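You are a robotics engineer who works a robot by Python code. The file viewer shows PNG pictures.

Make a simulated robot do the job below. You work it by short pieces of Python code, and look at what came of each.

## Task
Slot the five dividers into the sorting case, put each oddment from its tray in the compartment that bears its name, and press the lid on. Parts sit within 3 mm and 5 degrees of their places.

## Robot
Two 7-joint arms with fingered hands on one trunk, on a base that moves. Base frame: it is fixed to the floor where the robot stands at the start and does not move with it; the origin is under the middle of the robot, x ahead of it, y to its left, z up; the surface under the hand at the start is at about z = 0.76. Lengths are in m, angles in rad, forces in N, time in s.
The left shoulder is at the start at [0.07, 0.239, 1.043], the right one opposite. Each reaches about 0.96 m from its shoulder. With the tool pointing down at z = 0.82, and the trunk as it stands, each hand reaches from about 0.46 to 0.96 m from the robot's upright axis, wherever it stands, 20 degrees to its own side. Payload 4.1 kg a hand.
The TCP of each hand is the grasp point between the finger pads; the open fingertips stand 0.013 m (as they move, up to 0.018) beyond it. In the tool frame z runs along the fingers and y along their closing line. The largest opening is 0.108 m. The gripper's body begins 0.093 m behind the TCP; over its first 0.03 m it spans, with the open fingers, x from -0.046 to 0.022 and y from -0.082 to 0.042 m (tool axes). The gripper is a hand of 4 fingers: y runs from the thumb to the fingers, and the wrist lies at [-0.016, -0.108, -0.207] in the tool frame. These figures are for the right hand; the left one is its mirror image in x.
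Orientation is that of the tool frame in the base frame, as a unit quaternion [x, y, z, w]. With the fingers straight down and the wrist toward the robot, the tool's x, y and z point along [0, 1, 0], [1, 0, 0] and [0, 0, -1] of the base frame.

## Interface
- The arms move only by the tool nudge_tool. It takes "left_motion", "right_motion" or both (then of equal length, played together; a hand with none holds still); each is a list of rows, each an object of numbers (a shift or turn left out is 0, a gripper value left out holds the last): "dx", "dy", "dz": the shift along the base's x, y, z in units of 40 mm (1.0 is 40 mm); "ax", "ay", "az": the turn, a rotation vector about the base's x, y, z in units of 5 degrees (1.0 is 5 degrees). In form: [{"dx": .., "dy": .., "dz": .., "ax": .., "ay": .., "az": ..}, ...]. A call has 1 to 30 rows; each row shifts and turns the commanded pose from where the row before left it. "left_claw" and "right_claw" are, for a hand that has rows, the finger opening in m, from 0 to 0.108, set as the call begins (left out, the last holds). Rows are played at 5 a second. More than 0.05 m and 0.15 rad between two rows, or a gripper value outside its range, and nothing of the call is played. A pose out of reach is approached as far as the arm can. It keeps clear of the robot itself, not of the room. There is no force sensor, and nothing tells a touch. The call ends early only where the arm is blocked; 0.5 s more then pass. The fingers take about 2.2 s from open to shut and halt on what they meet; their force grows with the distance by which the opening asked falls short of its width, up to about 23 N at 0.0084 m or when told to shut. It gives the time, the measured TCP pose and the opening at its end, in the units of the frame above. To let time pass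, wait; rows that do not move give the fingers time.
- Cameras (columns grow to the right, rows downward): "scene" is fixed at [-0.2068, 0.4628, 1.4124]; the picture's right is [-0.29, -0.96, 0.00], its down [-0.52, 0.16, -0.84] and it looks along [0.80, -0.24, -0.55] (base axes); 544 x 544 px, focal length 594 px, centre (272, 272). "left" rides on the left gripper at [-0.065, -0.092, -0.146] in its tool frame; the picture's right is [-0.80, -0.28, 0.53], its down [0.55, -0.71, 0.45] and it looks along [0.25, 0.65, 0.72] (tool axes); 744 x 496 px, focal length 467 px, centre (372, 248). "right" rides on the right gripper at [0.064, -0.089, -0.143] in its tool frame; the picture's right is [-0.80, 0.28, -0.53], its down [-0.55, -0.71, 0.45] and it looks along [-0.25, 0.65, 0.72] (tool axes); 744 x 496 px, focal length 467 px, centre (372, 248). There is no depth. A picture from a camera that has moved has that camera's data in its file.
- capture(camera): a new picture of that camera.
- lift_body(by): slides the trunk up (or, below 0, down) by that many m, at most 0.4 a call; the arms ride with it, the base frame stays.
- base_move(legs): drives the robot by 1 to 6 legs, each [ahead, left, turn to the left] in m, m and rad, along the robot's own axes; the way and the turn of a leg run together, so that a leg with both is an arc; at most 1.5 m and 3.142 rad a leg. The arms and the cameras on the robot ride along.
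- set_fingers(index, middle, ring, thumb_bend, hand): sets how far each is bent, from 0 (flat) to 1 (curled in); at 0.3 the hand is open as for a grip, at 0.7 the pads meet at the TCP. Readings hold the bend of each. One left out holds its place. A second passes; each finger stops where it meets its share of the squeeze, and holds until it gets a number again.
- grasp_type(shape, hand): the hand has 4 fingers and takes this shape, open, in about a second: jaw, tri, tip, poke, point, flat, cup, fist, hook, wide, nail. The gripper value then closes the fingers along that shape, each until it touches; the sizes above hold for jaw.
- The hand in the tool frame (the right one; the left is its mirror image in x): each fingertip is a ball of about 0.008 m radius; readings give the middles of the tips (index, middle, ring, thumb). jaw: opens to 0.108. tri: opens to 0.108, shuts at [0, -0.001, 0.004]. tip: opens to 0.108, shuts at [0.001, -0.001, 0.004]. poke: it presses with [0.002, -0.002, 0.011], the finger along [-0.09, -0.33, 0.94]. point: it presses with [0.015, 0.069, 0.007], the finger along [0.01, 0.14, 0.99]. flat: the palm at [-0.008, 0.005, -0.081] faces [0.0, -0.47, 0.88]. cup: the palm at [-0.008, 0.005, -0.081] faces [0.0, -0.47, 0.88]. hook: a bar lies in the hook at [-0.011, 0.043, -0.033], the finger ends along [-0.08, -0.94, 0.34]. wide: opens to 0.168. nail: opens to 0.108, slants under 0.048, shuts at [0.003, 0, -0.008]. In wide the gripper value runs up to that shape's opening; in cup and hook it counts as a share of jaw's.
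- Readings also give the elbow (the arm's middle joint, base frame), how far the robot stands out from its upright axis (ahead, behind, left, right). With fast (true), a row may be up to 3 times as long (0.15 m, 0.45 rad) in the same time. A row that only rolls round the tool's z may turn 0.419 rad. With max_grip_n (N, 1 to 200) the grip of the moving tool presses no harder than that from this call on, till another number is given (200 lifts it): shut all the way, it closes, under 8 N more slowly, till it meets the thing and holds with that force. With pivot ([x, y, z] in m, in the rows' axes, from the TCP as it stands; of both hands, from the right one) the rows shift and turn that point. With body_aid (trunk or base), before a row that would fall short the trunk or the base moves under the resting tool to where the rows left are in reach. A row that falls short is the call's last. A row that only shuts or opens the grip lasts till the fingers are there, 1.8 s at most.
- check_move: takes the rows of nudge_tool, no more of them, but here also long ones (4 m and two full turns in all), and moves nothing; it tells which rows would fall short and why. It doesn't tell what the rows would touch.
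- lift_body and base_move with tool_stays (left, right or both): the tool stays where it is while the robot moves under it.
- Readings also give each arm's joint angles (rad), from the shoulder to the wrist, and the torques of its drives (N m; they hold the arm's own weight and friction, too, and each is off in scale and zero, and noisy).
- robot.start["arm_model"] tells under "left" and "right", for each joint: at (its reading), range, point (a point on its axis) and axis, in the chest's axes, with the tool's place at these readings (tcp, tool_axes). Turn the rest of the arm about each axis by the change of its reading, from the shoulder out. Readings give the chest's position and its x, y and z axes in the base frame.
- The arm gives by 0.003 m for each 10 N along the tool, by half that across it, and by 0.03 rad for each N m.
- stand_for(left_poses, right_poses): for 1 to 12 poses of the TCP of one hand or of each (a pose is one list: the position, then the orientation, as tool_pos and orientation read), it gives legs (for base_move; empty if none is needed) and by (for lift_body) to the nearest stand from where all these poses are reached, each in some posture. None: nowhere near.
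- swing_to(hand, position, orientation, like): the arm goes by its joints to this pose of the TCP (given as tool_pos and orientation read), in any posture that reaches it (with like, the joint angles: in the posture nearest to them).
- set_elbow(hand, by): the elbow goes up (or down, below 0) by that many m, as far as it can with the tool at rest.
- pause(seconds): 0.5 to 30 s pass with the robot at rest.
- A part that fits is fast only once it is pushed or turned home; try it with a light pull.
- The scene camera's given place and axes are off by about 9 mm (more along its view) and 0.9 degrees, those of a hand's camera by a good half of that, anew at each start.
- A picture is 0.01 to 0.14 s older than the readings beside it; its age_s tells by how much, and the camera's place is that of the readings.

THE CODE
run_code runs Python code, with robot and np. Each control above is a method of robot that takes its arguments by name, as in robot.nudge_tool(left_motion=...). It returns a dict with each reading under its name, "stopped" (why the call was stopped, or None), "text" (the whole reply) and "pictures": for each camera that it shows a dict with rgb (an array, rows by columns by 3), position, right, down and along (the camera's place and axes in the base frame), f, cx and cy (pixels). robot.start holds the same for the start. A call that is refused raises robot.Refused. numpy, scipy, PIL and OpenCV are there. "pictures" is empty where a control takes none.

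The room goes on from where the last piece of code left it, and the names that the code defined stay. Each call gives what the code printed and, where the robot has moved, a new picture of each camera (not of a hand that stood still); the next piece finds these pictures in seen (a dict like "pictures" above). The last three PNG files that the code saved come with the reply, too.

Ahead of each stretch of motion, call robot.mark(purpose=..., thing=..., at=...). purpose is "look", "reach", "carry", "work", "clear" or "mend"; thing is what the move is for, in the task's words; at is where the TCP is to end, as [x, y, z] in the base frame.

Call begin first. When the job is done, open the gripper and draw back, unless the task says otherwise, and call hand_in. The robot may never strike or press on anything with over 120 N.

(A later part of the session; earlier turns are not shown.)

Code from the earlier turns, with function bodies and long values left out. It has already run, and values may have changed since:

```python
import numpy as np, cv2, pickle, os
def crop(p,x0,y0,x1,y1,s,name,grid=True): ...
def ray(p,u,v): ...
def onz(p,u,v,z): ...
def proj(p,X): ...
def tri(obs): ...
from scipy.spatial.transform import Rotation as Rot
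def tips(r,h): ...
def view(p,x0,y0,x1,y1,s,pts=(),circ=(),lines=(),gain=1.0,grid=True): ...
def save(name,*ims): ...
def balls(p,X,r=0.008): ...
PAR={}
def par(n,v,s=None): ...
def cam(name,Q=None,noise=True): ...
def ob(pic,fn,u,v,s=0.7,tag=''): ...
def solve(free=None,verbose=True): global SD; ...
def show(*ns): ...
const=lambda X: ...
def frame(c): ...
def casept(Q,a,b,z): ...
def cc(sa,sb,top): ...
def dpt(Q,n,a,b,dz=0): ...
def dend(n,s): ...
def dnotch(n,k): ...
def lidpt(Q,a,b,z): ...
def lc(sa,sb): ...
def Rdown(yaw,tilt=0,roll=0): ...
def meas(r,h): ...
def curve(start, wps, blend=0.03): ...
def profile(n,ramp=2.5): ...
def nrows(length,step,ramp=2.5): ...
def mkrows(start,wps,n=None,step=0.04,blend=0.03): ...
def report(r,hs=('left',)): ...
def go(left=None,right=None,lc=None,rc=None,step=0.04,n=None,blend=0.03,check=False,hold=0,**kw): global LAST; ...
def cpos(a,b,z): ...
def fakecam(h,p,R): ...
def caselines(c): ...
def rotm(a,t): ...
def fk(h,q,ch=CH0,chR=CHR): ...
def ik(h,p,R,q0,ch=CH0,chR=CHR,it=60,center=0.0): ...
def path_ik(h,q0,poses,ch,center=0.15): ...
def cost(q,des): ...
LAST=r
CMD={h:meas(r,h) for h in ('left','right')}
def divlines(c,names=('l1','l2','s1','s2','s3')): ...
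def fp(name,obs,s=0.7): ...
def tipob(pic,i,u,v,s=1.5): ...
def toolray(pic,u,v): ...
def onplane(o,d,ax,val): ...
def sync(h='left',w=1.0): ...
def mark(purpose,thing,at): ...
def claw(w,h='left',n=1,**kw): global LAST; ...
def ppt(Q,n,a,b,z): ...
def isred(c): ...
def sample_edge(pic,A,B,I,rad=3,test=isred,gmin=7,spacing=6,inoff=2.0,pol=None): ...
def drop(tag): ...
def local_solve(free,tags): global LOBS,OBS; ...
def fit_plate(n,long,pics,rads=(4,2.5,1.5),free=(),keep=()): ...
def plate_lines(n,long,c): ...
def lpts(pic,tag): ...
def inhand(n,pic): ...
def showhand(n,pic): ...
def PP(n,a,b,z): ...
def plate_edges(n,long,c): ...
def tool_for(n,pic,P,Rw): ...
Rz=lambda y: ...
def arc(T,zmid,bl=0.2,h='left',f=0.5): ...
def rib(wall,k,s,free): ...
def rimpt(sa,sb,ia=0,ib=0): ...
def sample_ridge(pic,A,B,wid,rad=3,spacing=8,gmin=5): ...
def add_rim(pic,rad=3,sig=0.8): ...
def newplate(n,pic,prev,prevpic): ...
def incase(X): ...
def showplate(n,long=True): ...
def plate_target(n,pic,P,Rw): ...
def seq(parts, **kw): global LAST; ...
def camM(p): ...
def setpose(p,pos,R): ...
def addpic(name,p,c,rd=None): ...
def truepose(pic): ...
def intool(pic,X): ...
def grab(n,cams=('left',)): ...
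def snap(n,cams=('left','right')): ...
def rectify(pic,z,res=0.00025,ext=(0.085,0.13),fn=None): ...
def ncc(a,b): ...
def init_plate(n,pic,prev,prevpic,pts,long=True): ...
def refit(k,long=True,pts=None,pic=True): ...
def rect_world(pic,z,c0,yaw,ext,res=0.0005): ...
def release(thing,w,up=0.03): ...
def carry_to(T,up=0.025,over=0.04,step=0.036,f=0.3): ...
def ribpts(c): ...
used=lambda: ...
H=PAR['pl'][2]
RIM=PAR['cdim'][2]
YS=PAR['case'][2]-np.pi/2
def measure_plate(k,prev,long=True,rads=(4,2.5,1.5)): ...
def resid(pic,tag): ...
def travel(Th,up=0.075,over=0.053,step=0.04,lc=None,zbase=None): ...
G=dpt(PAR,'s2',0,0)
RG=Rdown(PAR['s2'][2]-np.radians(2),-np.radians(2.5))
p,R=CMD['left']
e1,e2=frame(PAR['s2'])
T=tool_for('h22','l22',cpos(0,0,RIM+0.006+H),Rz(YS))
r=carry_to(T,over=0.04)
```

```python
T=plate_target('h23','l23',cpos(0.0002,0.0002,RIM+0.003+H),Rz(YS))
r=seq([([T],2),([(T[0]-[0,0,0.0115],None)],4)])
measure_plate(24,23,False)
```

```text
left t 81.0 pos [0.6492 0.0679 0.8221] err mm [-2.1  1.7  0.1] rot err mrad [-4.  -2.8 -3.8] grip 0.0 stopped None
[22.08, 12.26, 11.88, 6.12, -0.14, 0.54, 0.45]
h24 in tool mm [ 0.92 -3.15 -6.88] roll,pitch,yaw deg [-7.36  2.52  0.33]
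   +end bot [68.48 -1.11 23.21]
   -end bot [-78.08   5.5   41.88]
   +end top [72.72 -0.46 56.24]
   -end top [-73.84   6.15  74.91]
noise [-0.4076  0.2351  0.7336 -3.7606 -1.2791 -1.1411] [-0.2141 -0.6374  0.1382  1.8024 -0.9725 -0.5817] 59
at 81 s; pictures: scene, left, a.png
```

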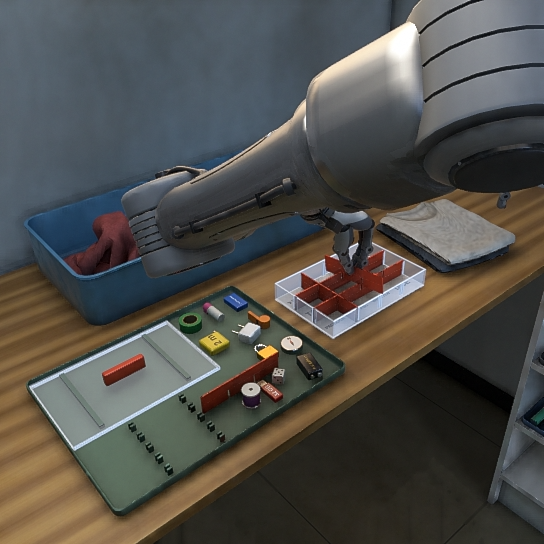

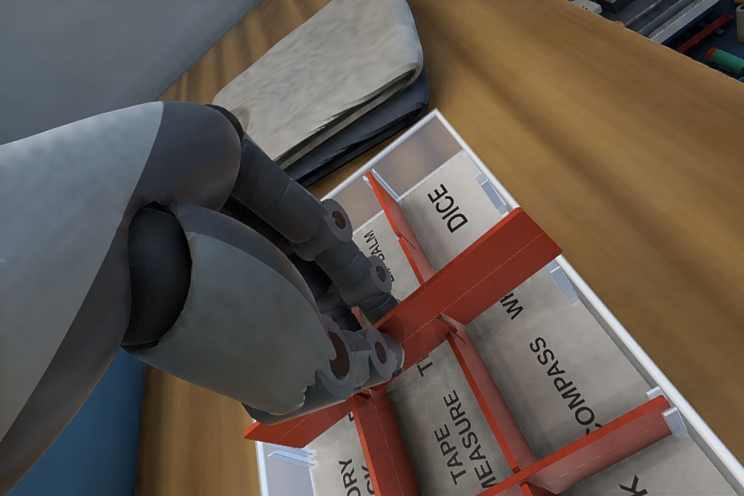

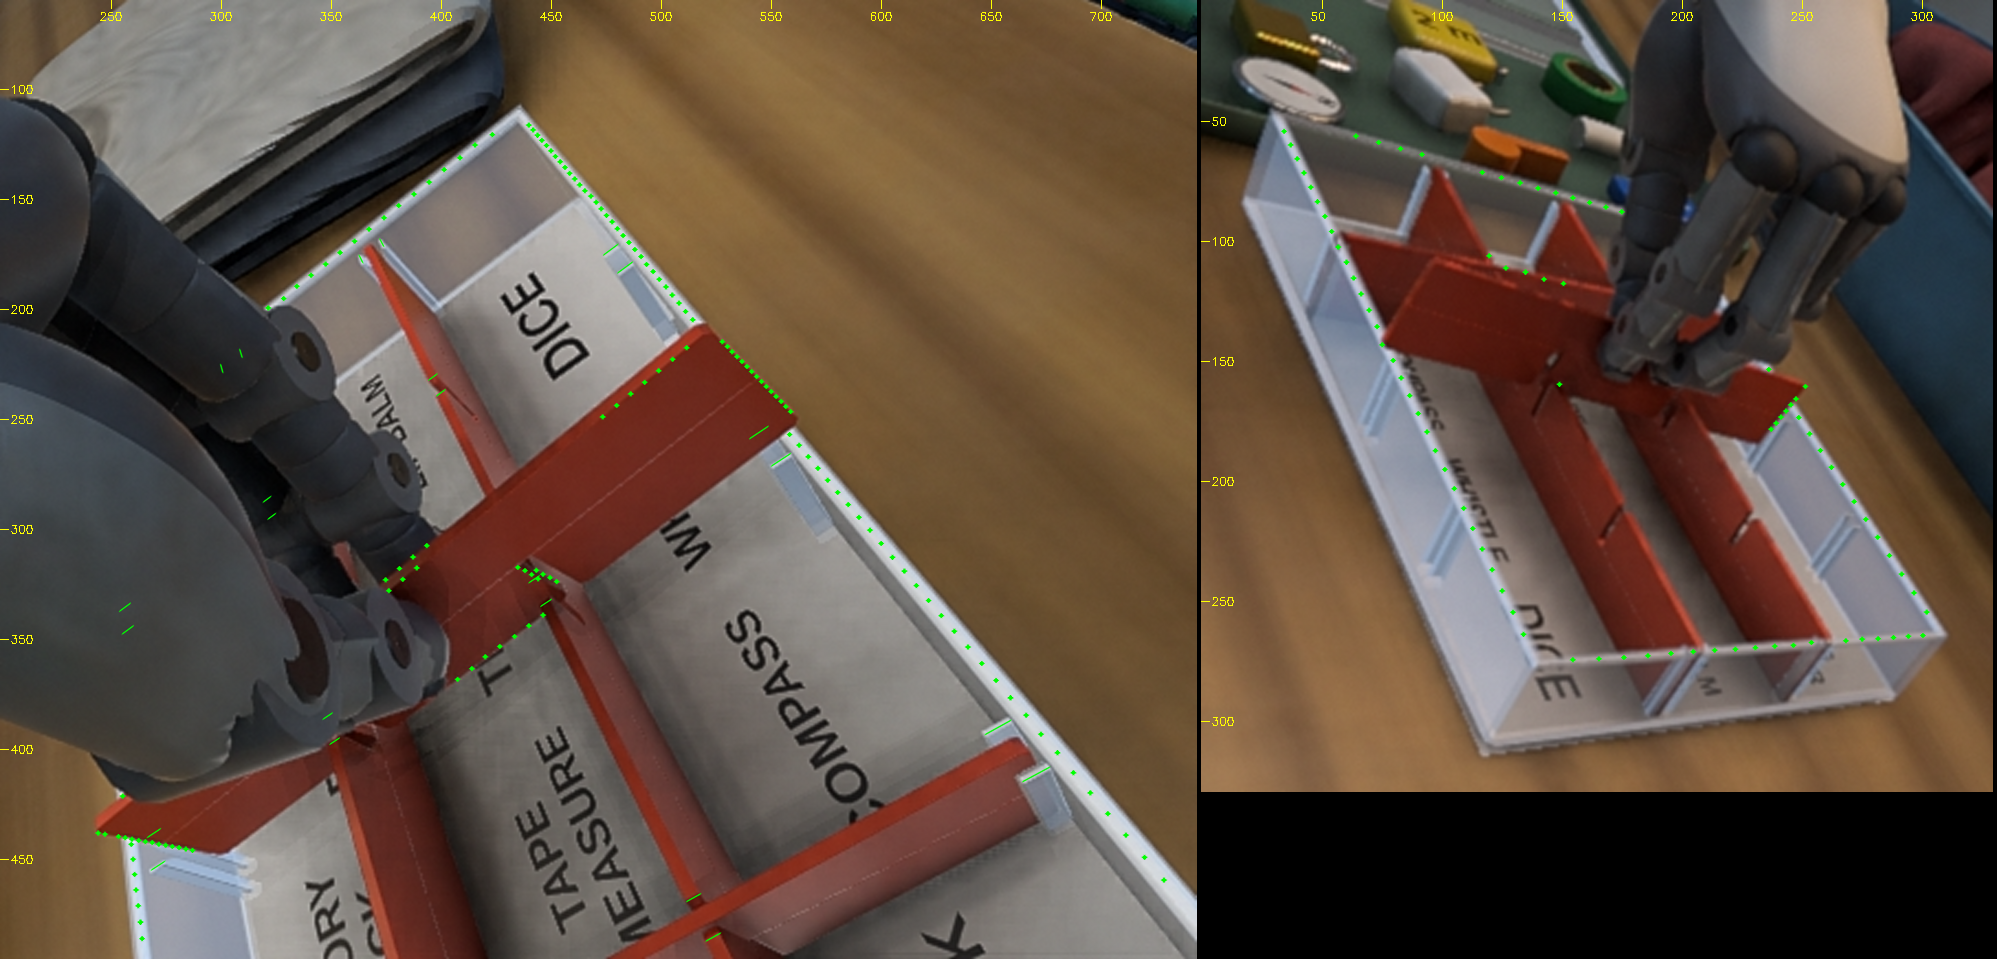

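```python
refit(24,False,pts=[((-1,-1,0),523.5,206),((-1,-1,1),564,251),((-1,1,0),242.5,438),((-1,1,1),301,449),((-1,-.336,.5),440,314)])
print(LAST['left_fingertips'])
```

```text
h24 in tool mm [ 0.83 -0.19 -2.4 ] roll,pitch,yaw deg [-7.68  4.17  2.25]
   +end bot [68.07 -0.49 18.58]
   -end bot [-78.51   0.98  38.16]
   +end top [72.47 -0.69 51.6 ]
   -end top [-74.1    0.78  71.17]
noise [-0.1388  0.6198  0.334  -2.9492 -2.1246 -0.9642] [-0.0847 -0.5296  0.3695  1.8886 -1.0613 -0.734 ] 100
[[-0.0096, 0.0056, 0.0037], [0.0096, 0.0064, 0.0042], [0.0286, -0.0052, -0.0706], [-0.001, -0.0083, 0.0031]]
at 81 s; pictures: a.png
```

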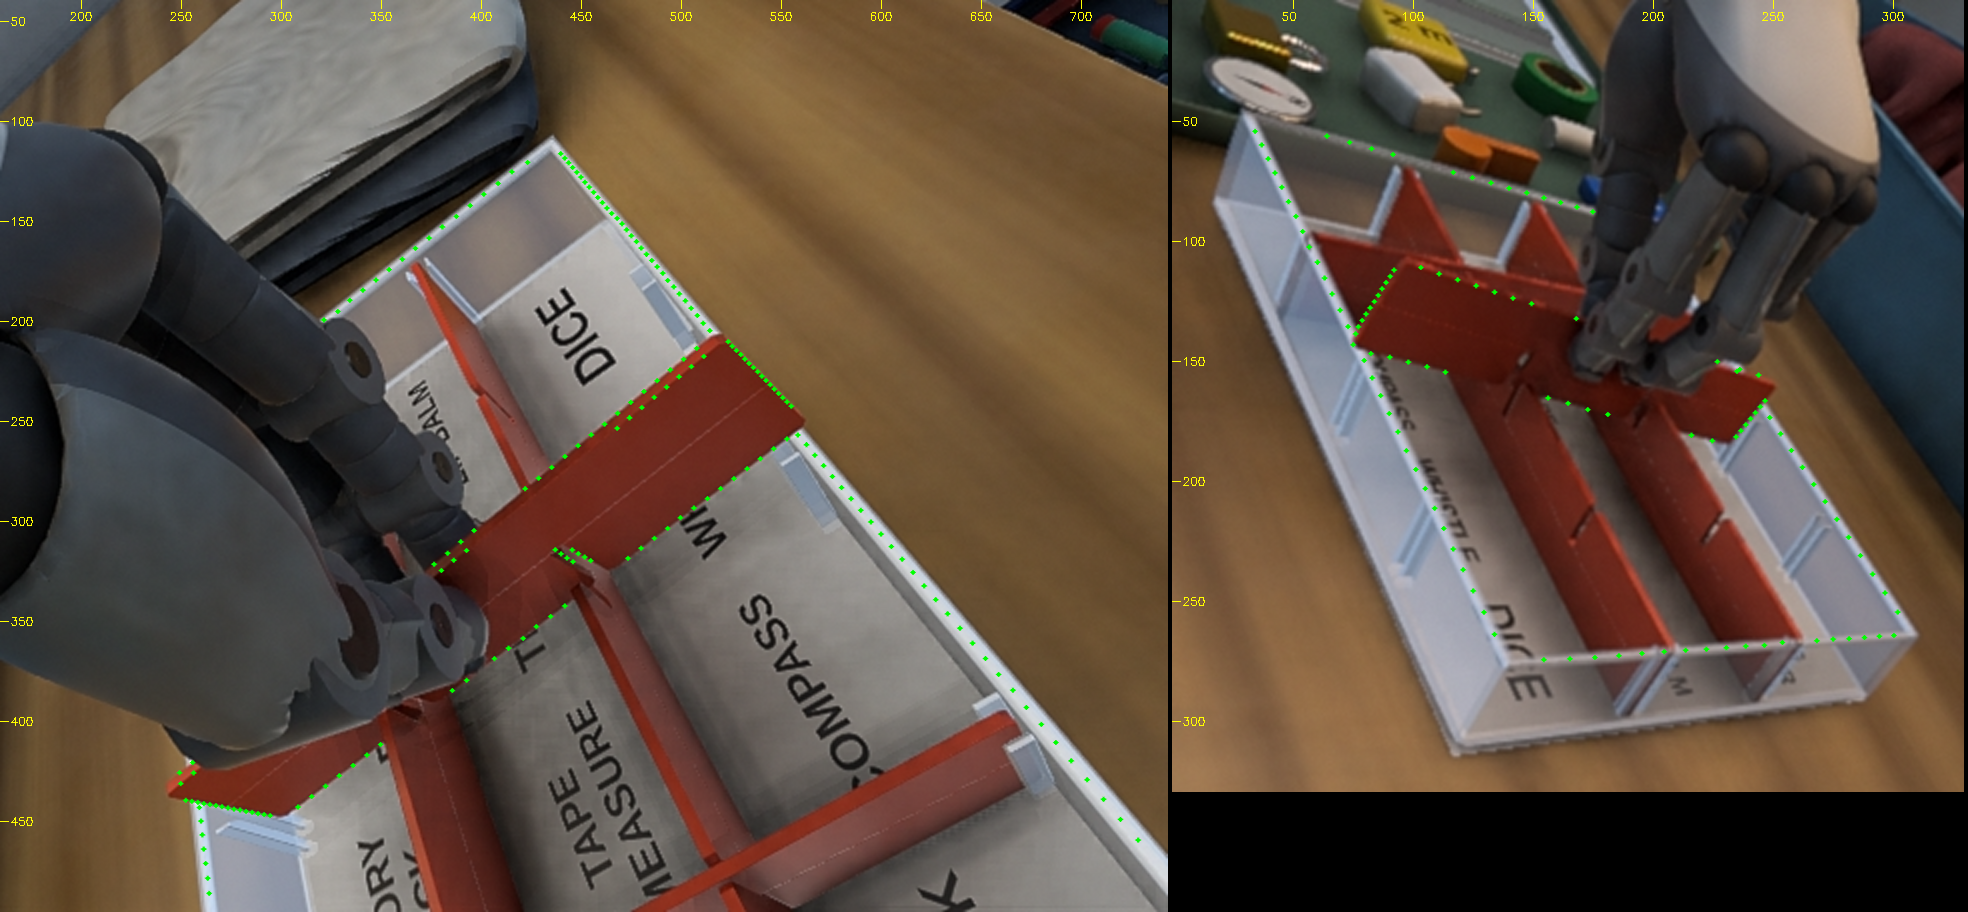

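```python
mark('mend','second short divider',cpos(0,0,0.072))
T=plate_target('h24','l24',cpos(0.0,0.0,RIM+0.003+H),Rz(YS))
r=go(left=[T],n=5)
measure_plate(25,24,False,rads=(6,4,2.5,1.5))
```

```text
left t 82.5 pos [0.6538 0.0672 0.8336] err mm [ 1.4  0.6 -0.8] rot err mrad [-3.   2.3 -5. ] grip 0.0 stopped None
h25 in tool mm [ 0.72 -0.44 -4.57] roll,pitch,yaw deg [-5.43  6.58  1.46]
   +end bot [75.92 -0.86 45.  ]
   -end bot [-71.85   1.04  39.53]
   +end top [74.67 -2.31 78.26]
   -end top [-73.11  -0.41  72.78]
noise [-0.0973  0.1959 -0.2286 -1.9795 -0.2348 -0.5225] [-0.1729 -0.6838 -0.3658  1.4445 -0.5452 -0.2083] 88
at 82 s; pictures: scene, left, a.png
```

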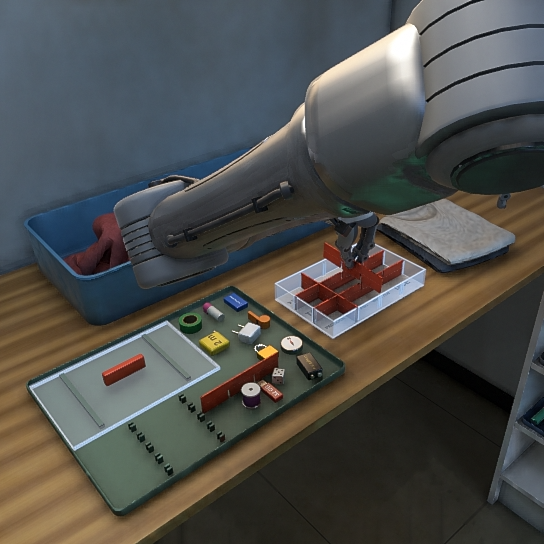

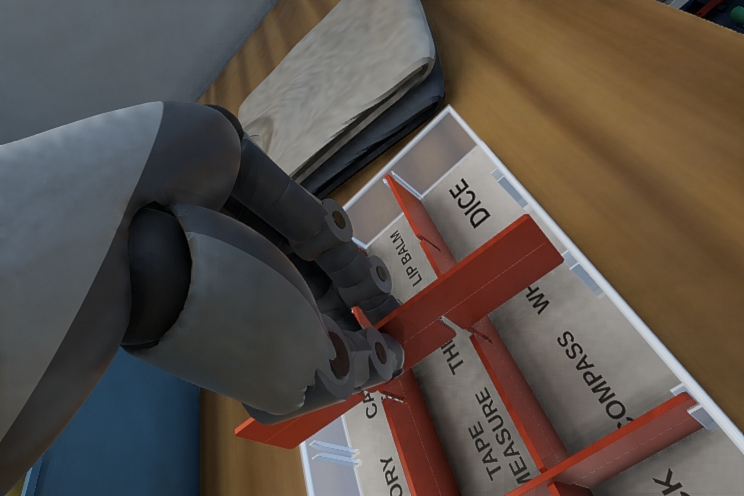

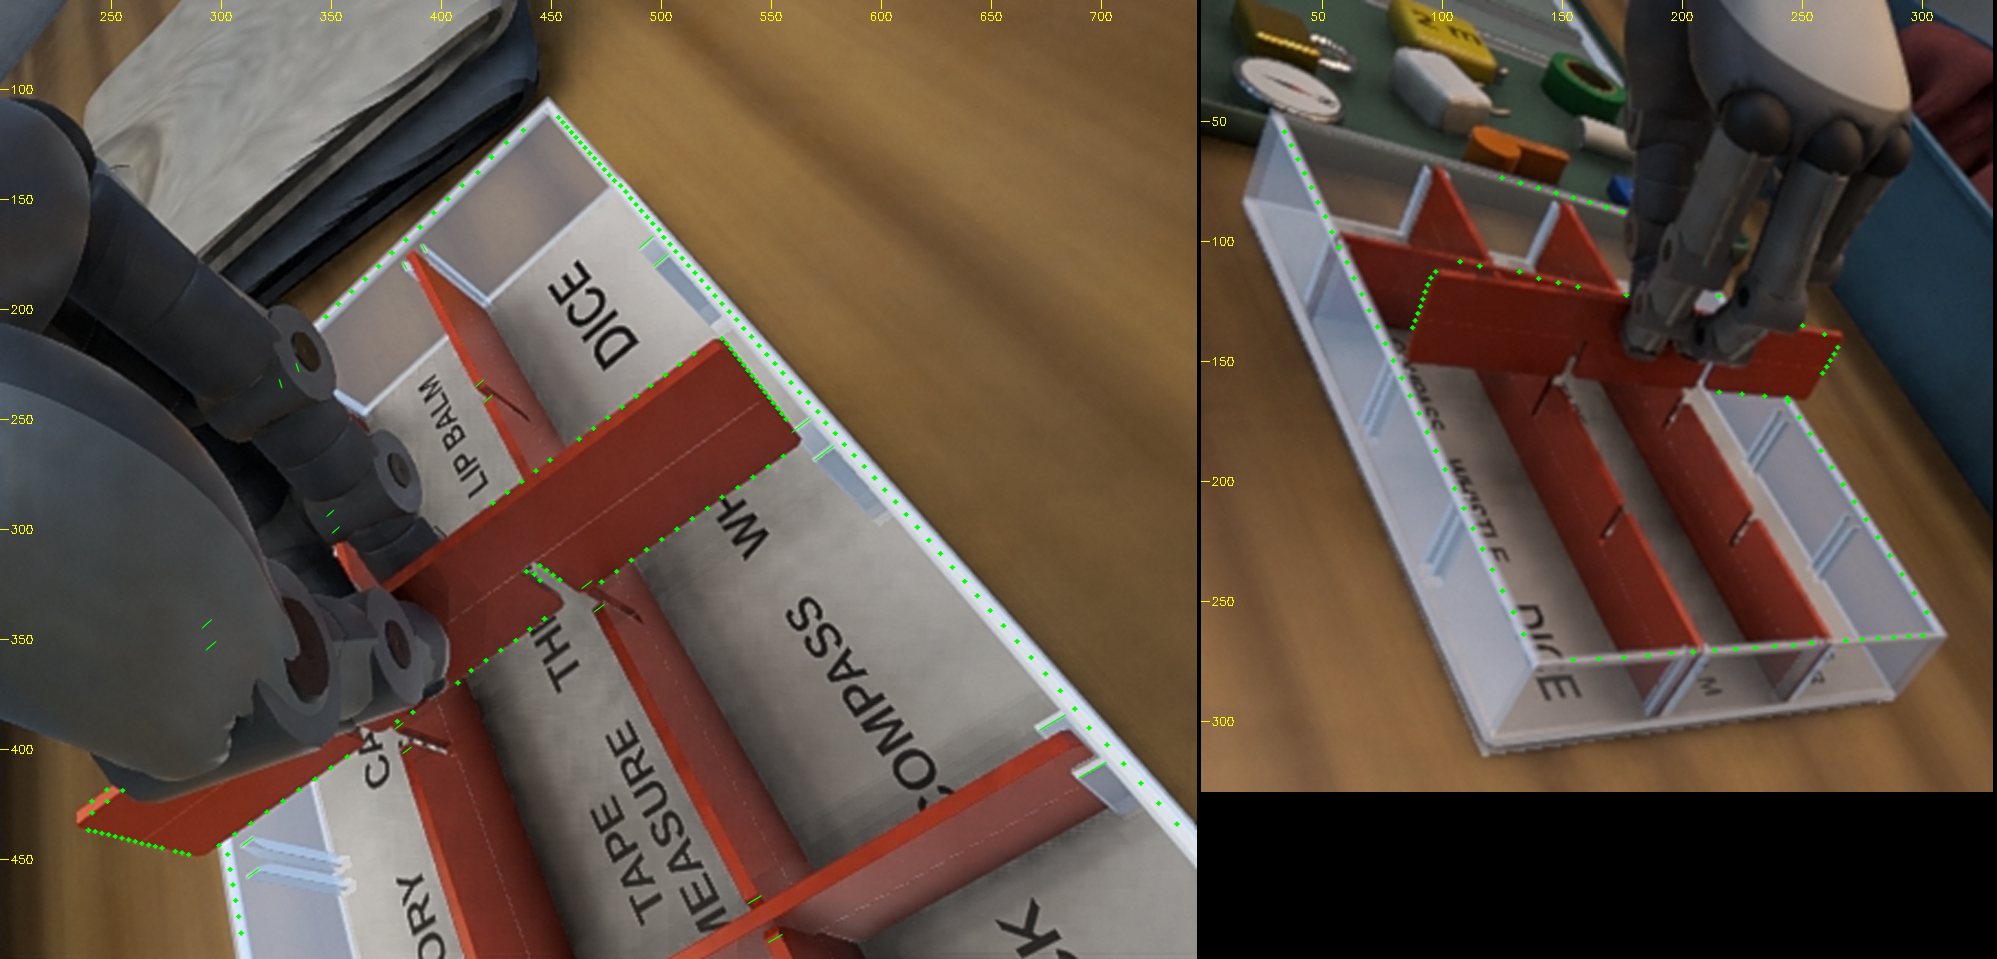

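```python
refit(25,False,pts=[((-1,-1,0),530.5,215),((-1,-1,1),564.5,260.5),((-1,1,0),233.5,436),((-1,1,1),290,450),((-1,-.336,.5),442,315)])
for pic in('l25','r25'):
    print(pic); [print('  ',x) for x in resid(pic,'h25')]
```

```text
h25 in tool mm [ 0.28 -0.63 -2.87] roll,pitch,yaw deg [-4.04  4.45  1.94]
   +end bot [76.38 -1.27 45.15]
   -end bot [-71.23  -0.45  36.08]
   +end top [74.34 -1.45 78.39]
   -end top [-73.27  -0.62  69.33]
noise [ 0.0583  0.3259 -0.4808 -1.8097 -0.8575 -0.1296] [-0.2588 -0.5865  0.225   1.5279 -0.7005 -0.1923] 109
l25
   (array([519., 217.]), 13, np.float64(-0.01), np.float64(0.03))
   (array([523., 221.]), 15, np.float64(-0.02), np.float64(0.09))
   (array([558., 265.]), 13, np.float64(0.06), np.float64(0.18))
   (array([403., 303.]), 5, np.float64(0.17), np.float64(0.08))
   (array([405., 308.]), 3, np.float64(0.05), np.float64(0.07))
   (array([451., 339.]), 8, np.float64(-0.22), np.float64(0.49))
   (array([307., 374.]), 2, np.float64(0.02), np.float64(0.02))
   (array([308., 380.]), 3, np.float64(0.04), np.float64(0.06))
   (array([362., 401.]), 10, np.float64(-0.02), np.float64(0.06))
   (array([534., 220.]), 15, np.float64(0.05), np.float64(0.02))
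   (array([239., 436.]), 15, np.float64(0.0), np.float64(0.07))
   (array([445., 317.]), 4, np.float64(-0.03), np.float64(0.02))
   (array([436., 317.]), 3, np.float64(-0.0), np.float64(0.11))
r25
   (array([101., 112.]), 5, np.float64(-0.4), np.float64(0.08))
   (array([ 89., 151.]), 6, np.float64(0.31), np.float64(0.13))
   (array([171., 123.]), 1, np.float64(1.74), np.float64(0.0))
   (array([157., 157.]), 3, np.float64(0.24), np.float64(0.09))
   (array([225., 132.]), 2, np.float64(-0.58), np.float64(0.19))
   (array([211., 162.]), 4, np.float64(-0.06), np.float64(0.12))
   (array([ 95., 115.]), 10, np.float64(0.17), np.float64(0.34))
   (array([266., 142.]), 5, np.float64(-0.17), np.float64(0.06))
at 82 s; pictures: a.png
```

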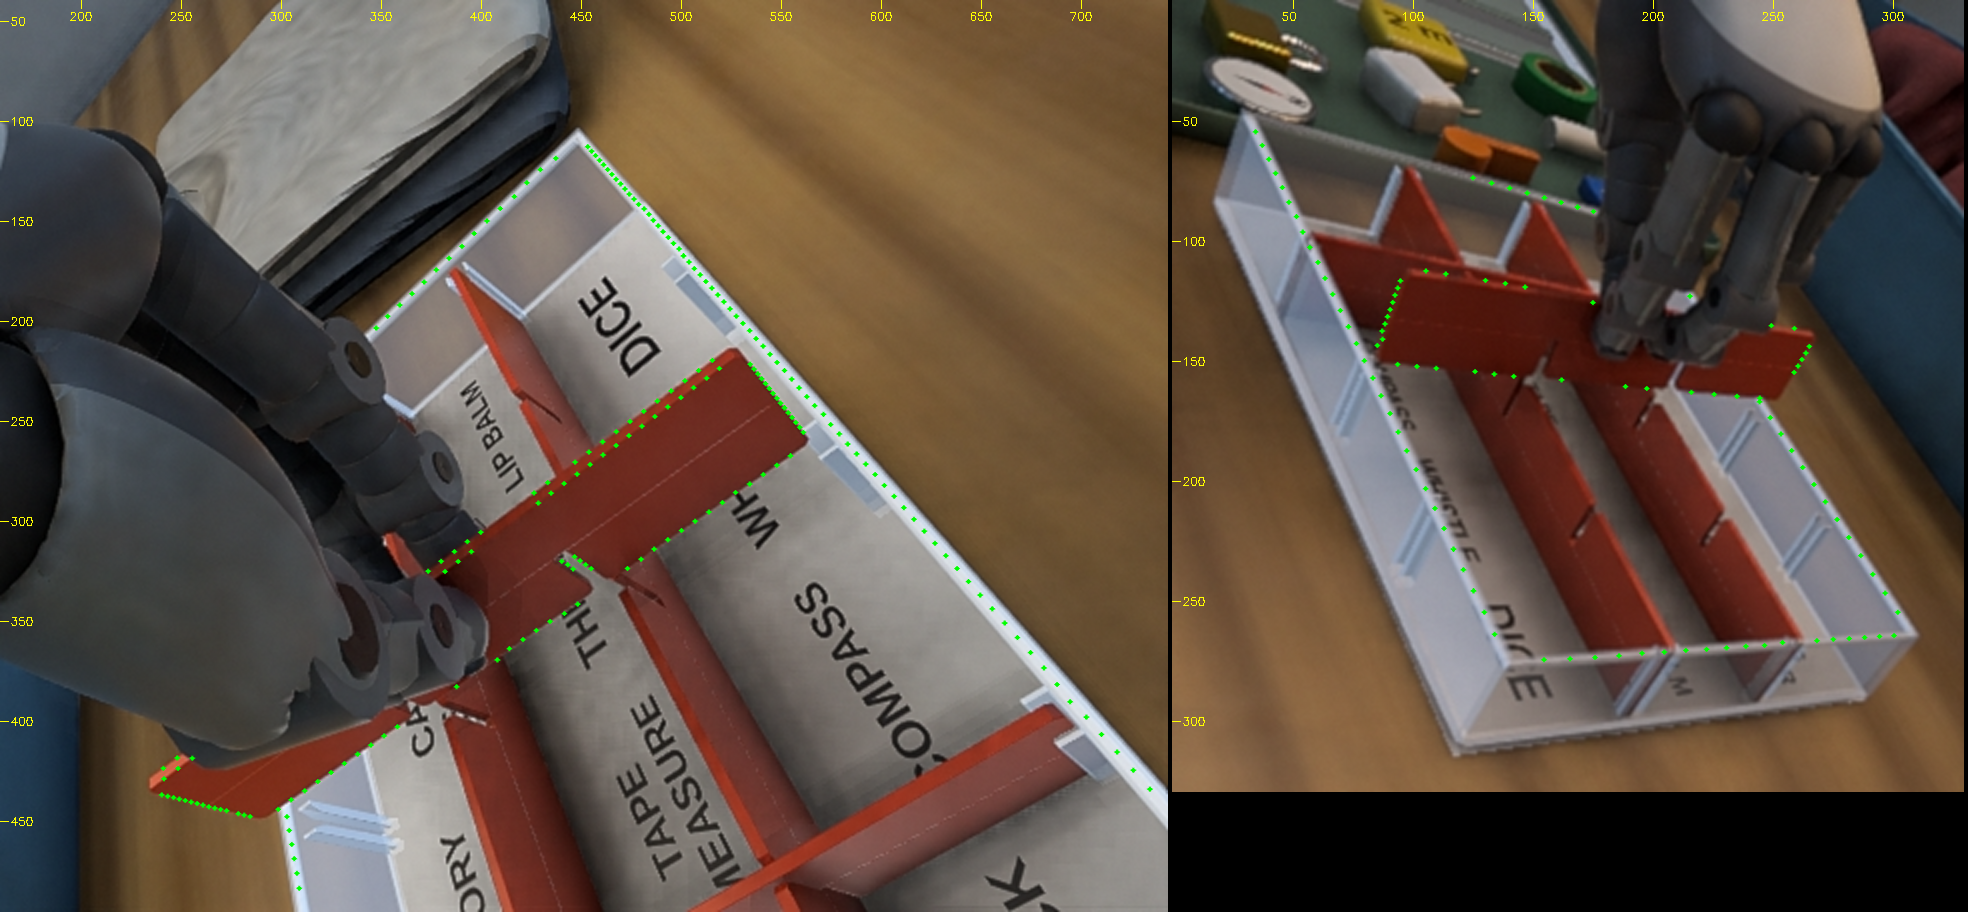

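```python
def plate_pose(a_near,b,z_near,pitch):
    # short plate: bottom corner of its near end, far end raised by pitch
    Rw=Rz(YS)*Rot.from_euler('x',pitch)
    return cpos(a_near,b,z_near)-Rw.apply([0,-PAR['pl'][1]/2,-H]),Rw
T=plate_target('h25','l25',*plate_pose(-0.0743,0,0.0345,np.radians(1.8)))
r=go(left=[T],n=3)
measure_plate(26,25,False,rads=(4,2.5,1.5))
```

```text
left t 83.6 pos [0.6504 0.067  0.8305] err mm [ 0.3  0.3 -0.2] rot err mrad [ 1.1 -2.8  0.5] grip 0.0001 stopped None
h26 in tool mm [ 0.25 -0.73 -3.09] roll,pitch,yaw deg [-2.71  4.31  2.29]
   +end bot [73.71  1.38 42.29]
   -end bot [-73.9   -0.2   33.52]
   +end top [71.74  1.38 75.55]
   -end top [-75.88  -0.2   66.77]
noise [ 0.1119  0.2981 -0.464  -1.3649 -0.9727 -0.2771] [-0.3313 -0.61    0.38    1.4335 -0.7849  0.1419] 107
at 84 s; pictures: scene, left, a.png
```

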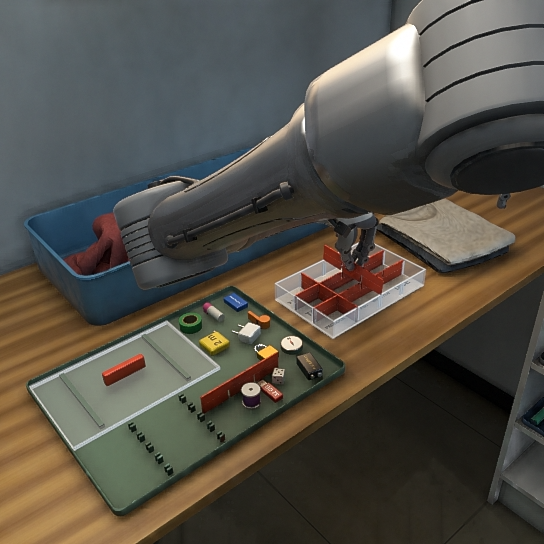

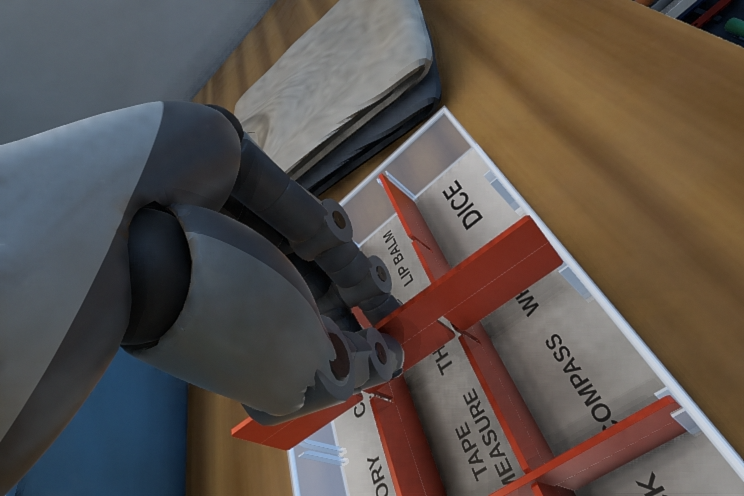

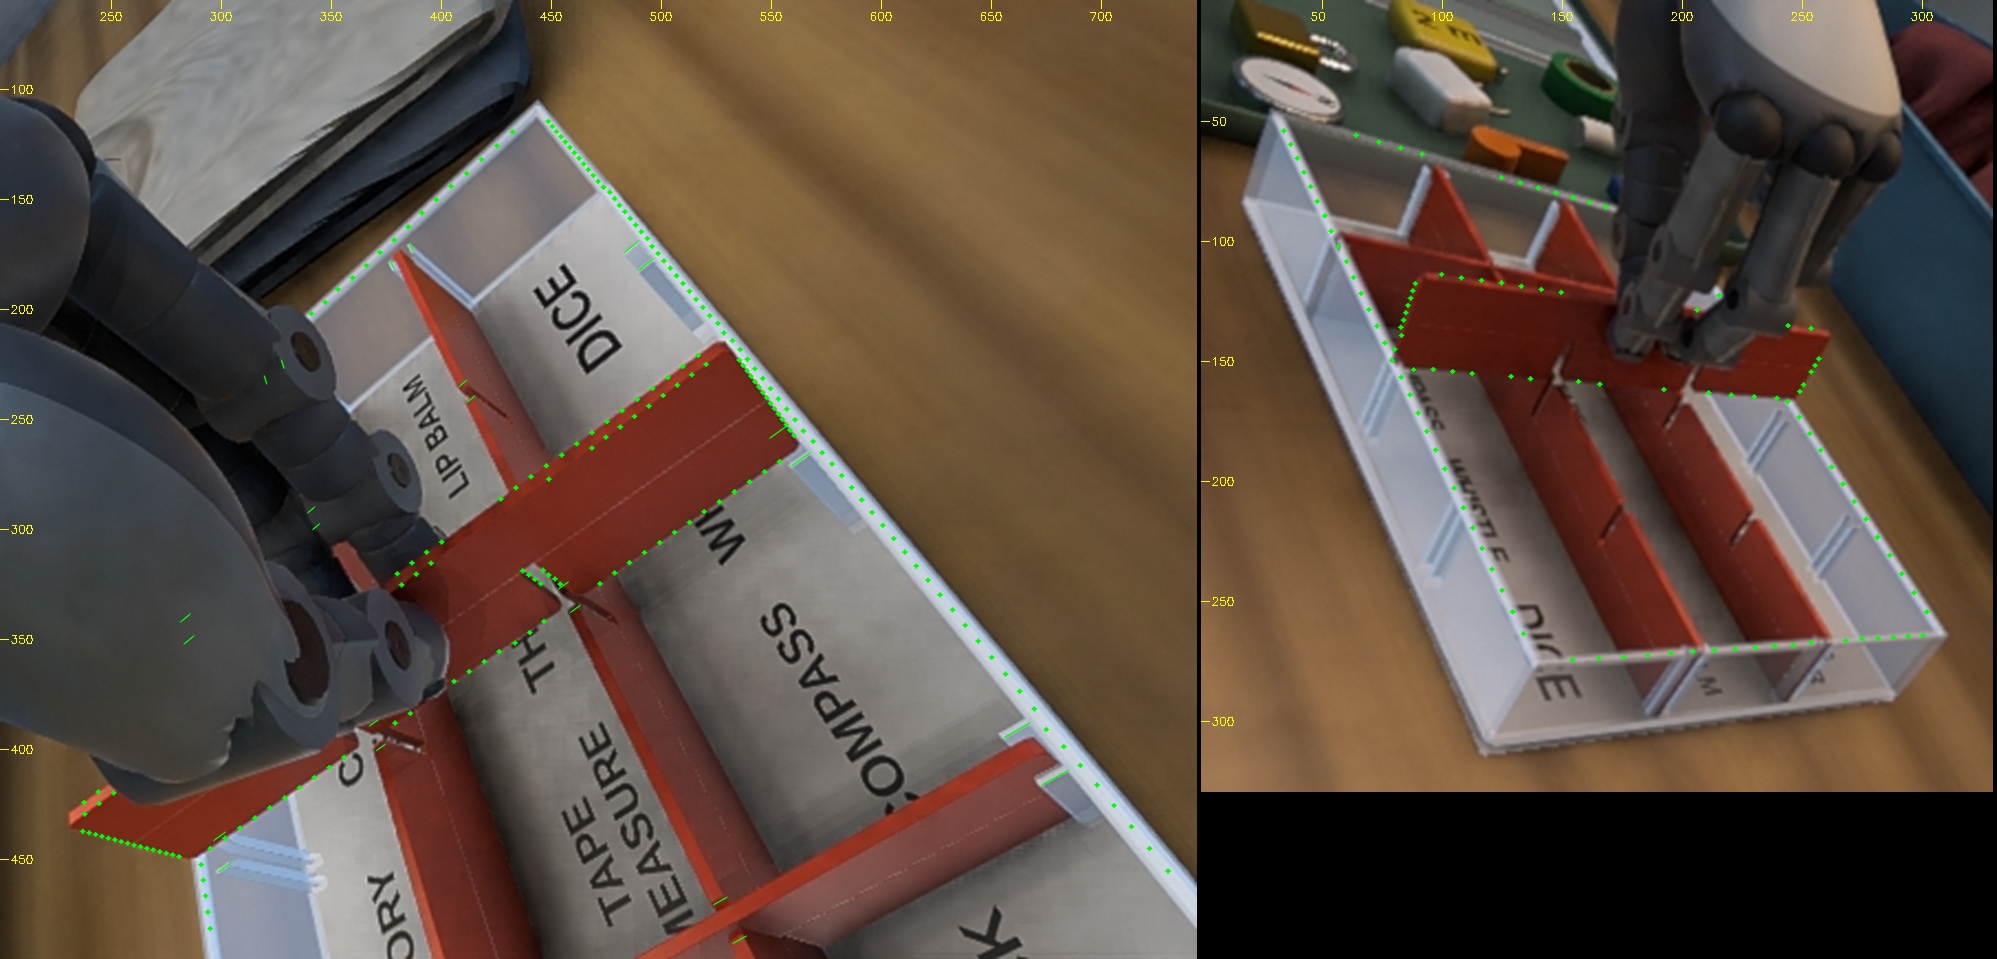

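```python
mark('carry','second short divider',cpos(0,0,0.033))
T=plate_target('h26','l26',*plate_pose(-0.0743,-0.0002,0.029,np.radians(0.0)))
r=go(left=[T],n=5)
measure_plate(27,26,False,rads=(4,2.5,1.5))
```

```text
left t 85.1 pos [0.6509 0.0667 0.8217] err mm [-0.9  0.1 -0.2] rot err mrad [-6.3 -0.3 -0. ] grip 0.0006 stopped None
h27 in tool mm [ 0.26 -0.99 -3.34] roll,pitch,yaw deg [-2.49  4.65  1.94]
   +end bot [73.54 -0.25 28.5 ]
   -end bot [-74.35   0.28  28.69]
   +end top [73.58 -0.31 61.81]
   -end top [-74.31   0.21  62.  ]
noise [-0.0959  0.7335 -0.0418 -2.9924 -0.3762  0.3558] [-0.1338 -0.7931  0.3764  1.278  -0.6103  0.1746] 107
at 85 s; pictures: scene, left, a.png
```

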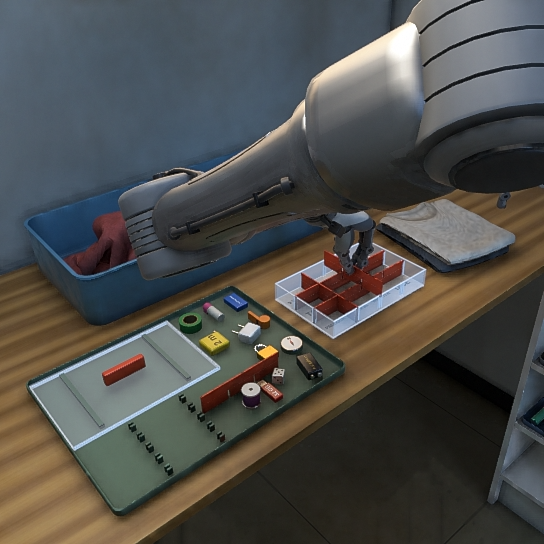

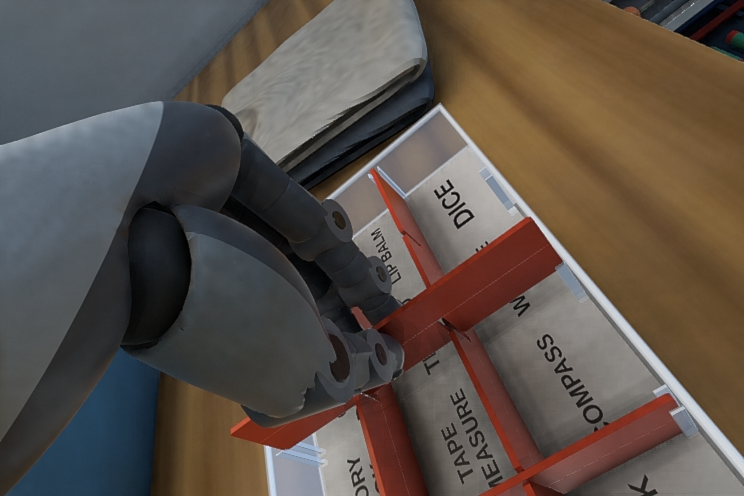

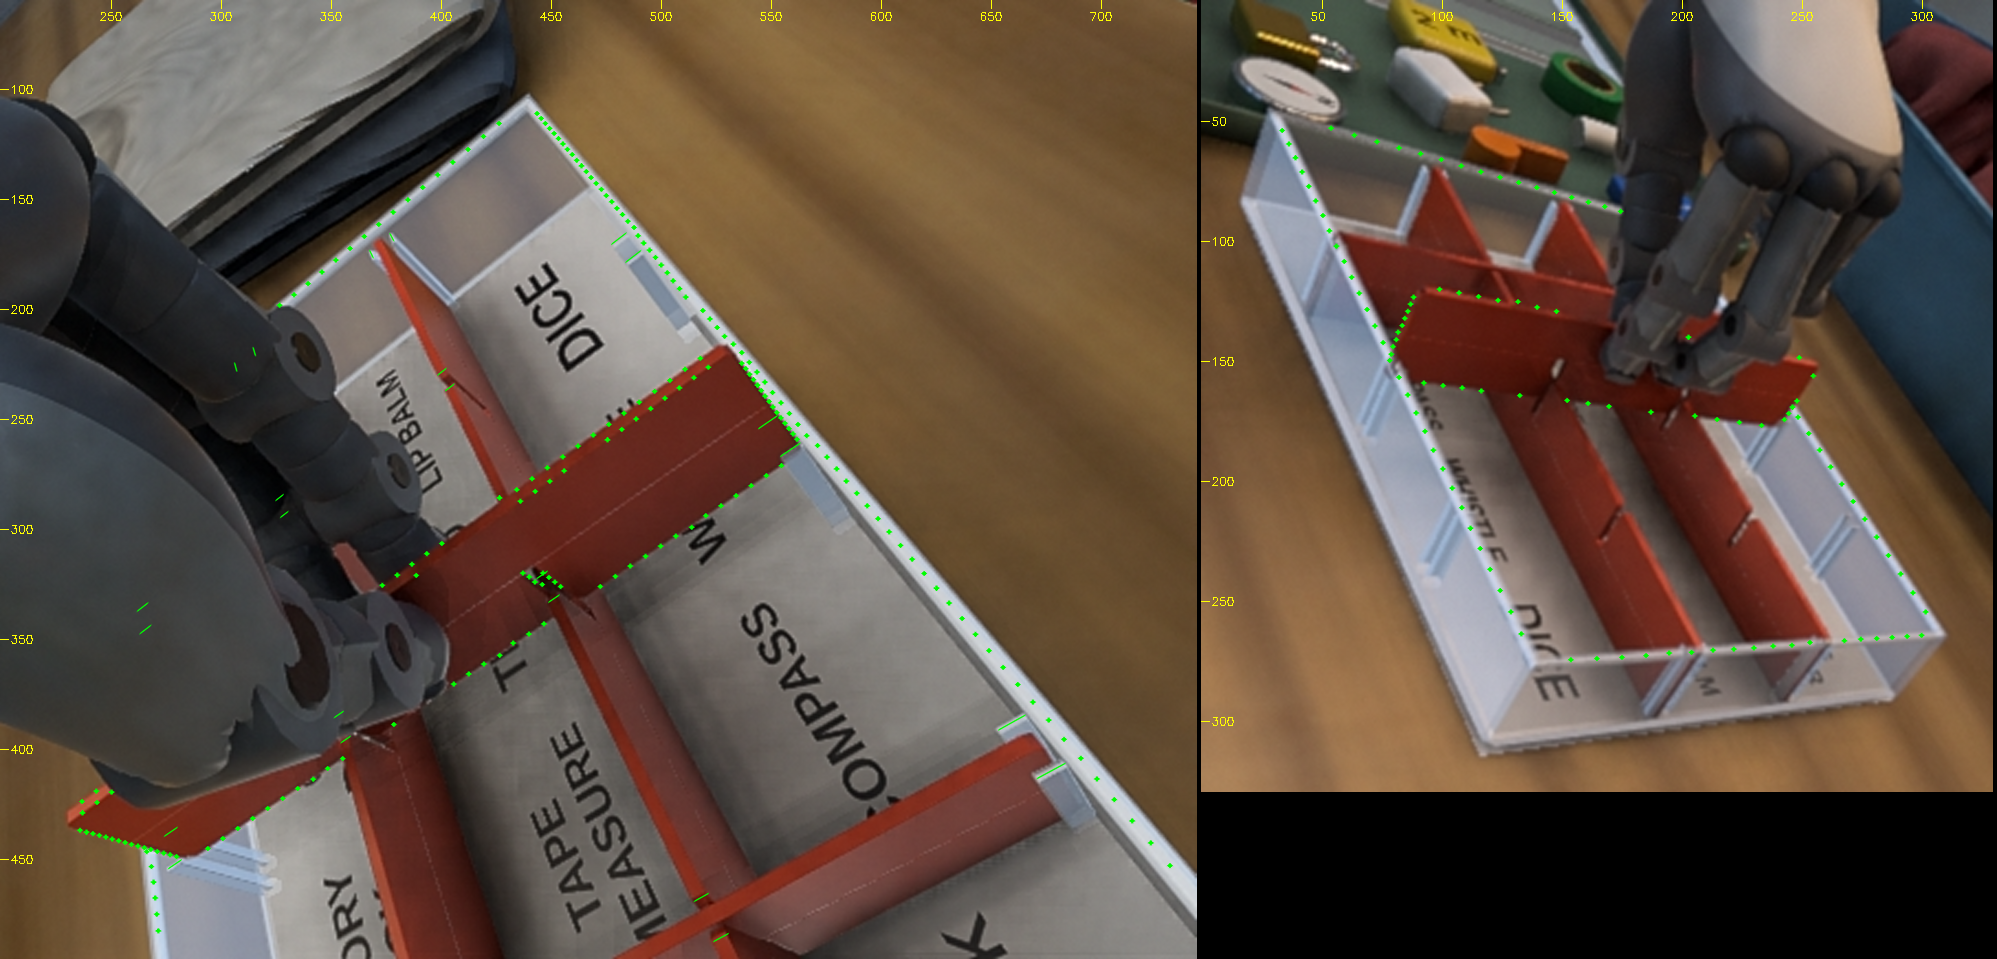

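```python
p,R=CMD['left']; e1,e2=frame(PAR['case'])
r=seq([([(p-[0,0,0.0278]+0.0003*e1,None)],7)])
measure_plate(28,27,False)
```

```text
left t 87.0 pos [0.6507 0.0667 0.7951] err mm [-1.4  0.   1. ] rot err mrad [-6.3 -0.3 -0. ] grip 0.0 stopped None
[21.84, 11.32, 11.56, 5.12, -0.18, 0.6, 0.41]
h28 in tool mm [ 0.33 -0.9  -3.29] roll,pitch,yaw deg [-2.54  4.62  1.92]
   +end bot [74.52 -0.31  2.69]
   -end bot [-73.37   0.27   2.83]
   +end top [74.55 -0.37 36.  ]
   -end top [-73.34   0.22  36.14]
noise [-0.9047  0.5578 -0.2214 -3.8025 -1.0247  0.824 ] [ 0.0433 -0.6701  0.2951  1.3468 -0.1414  0.2829] 70
at 87 s; pictures: scene, left, a.png
```

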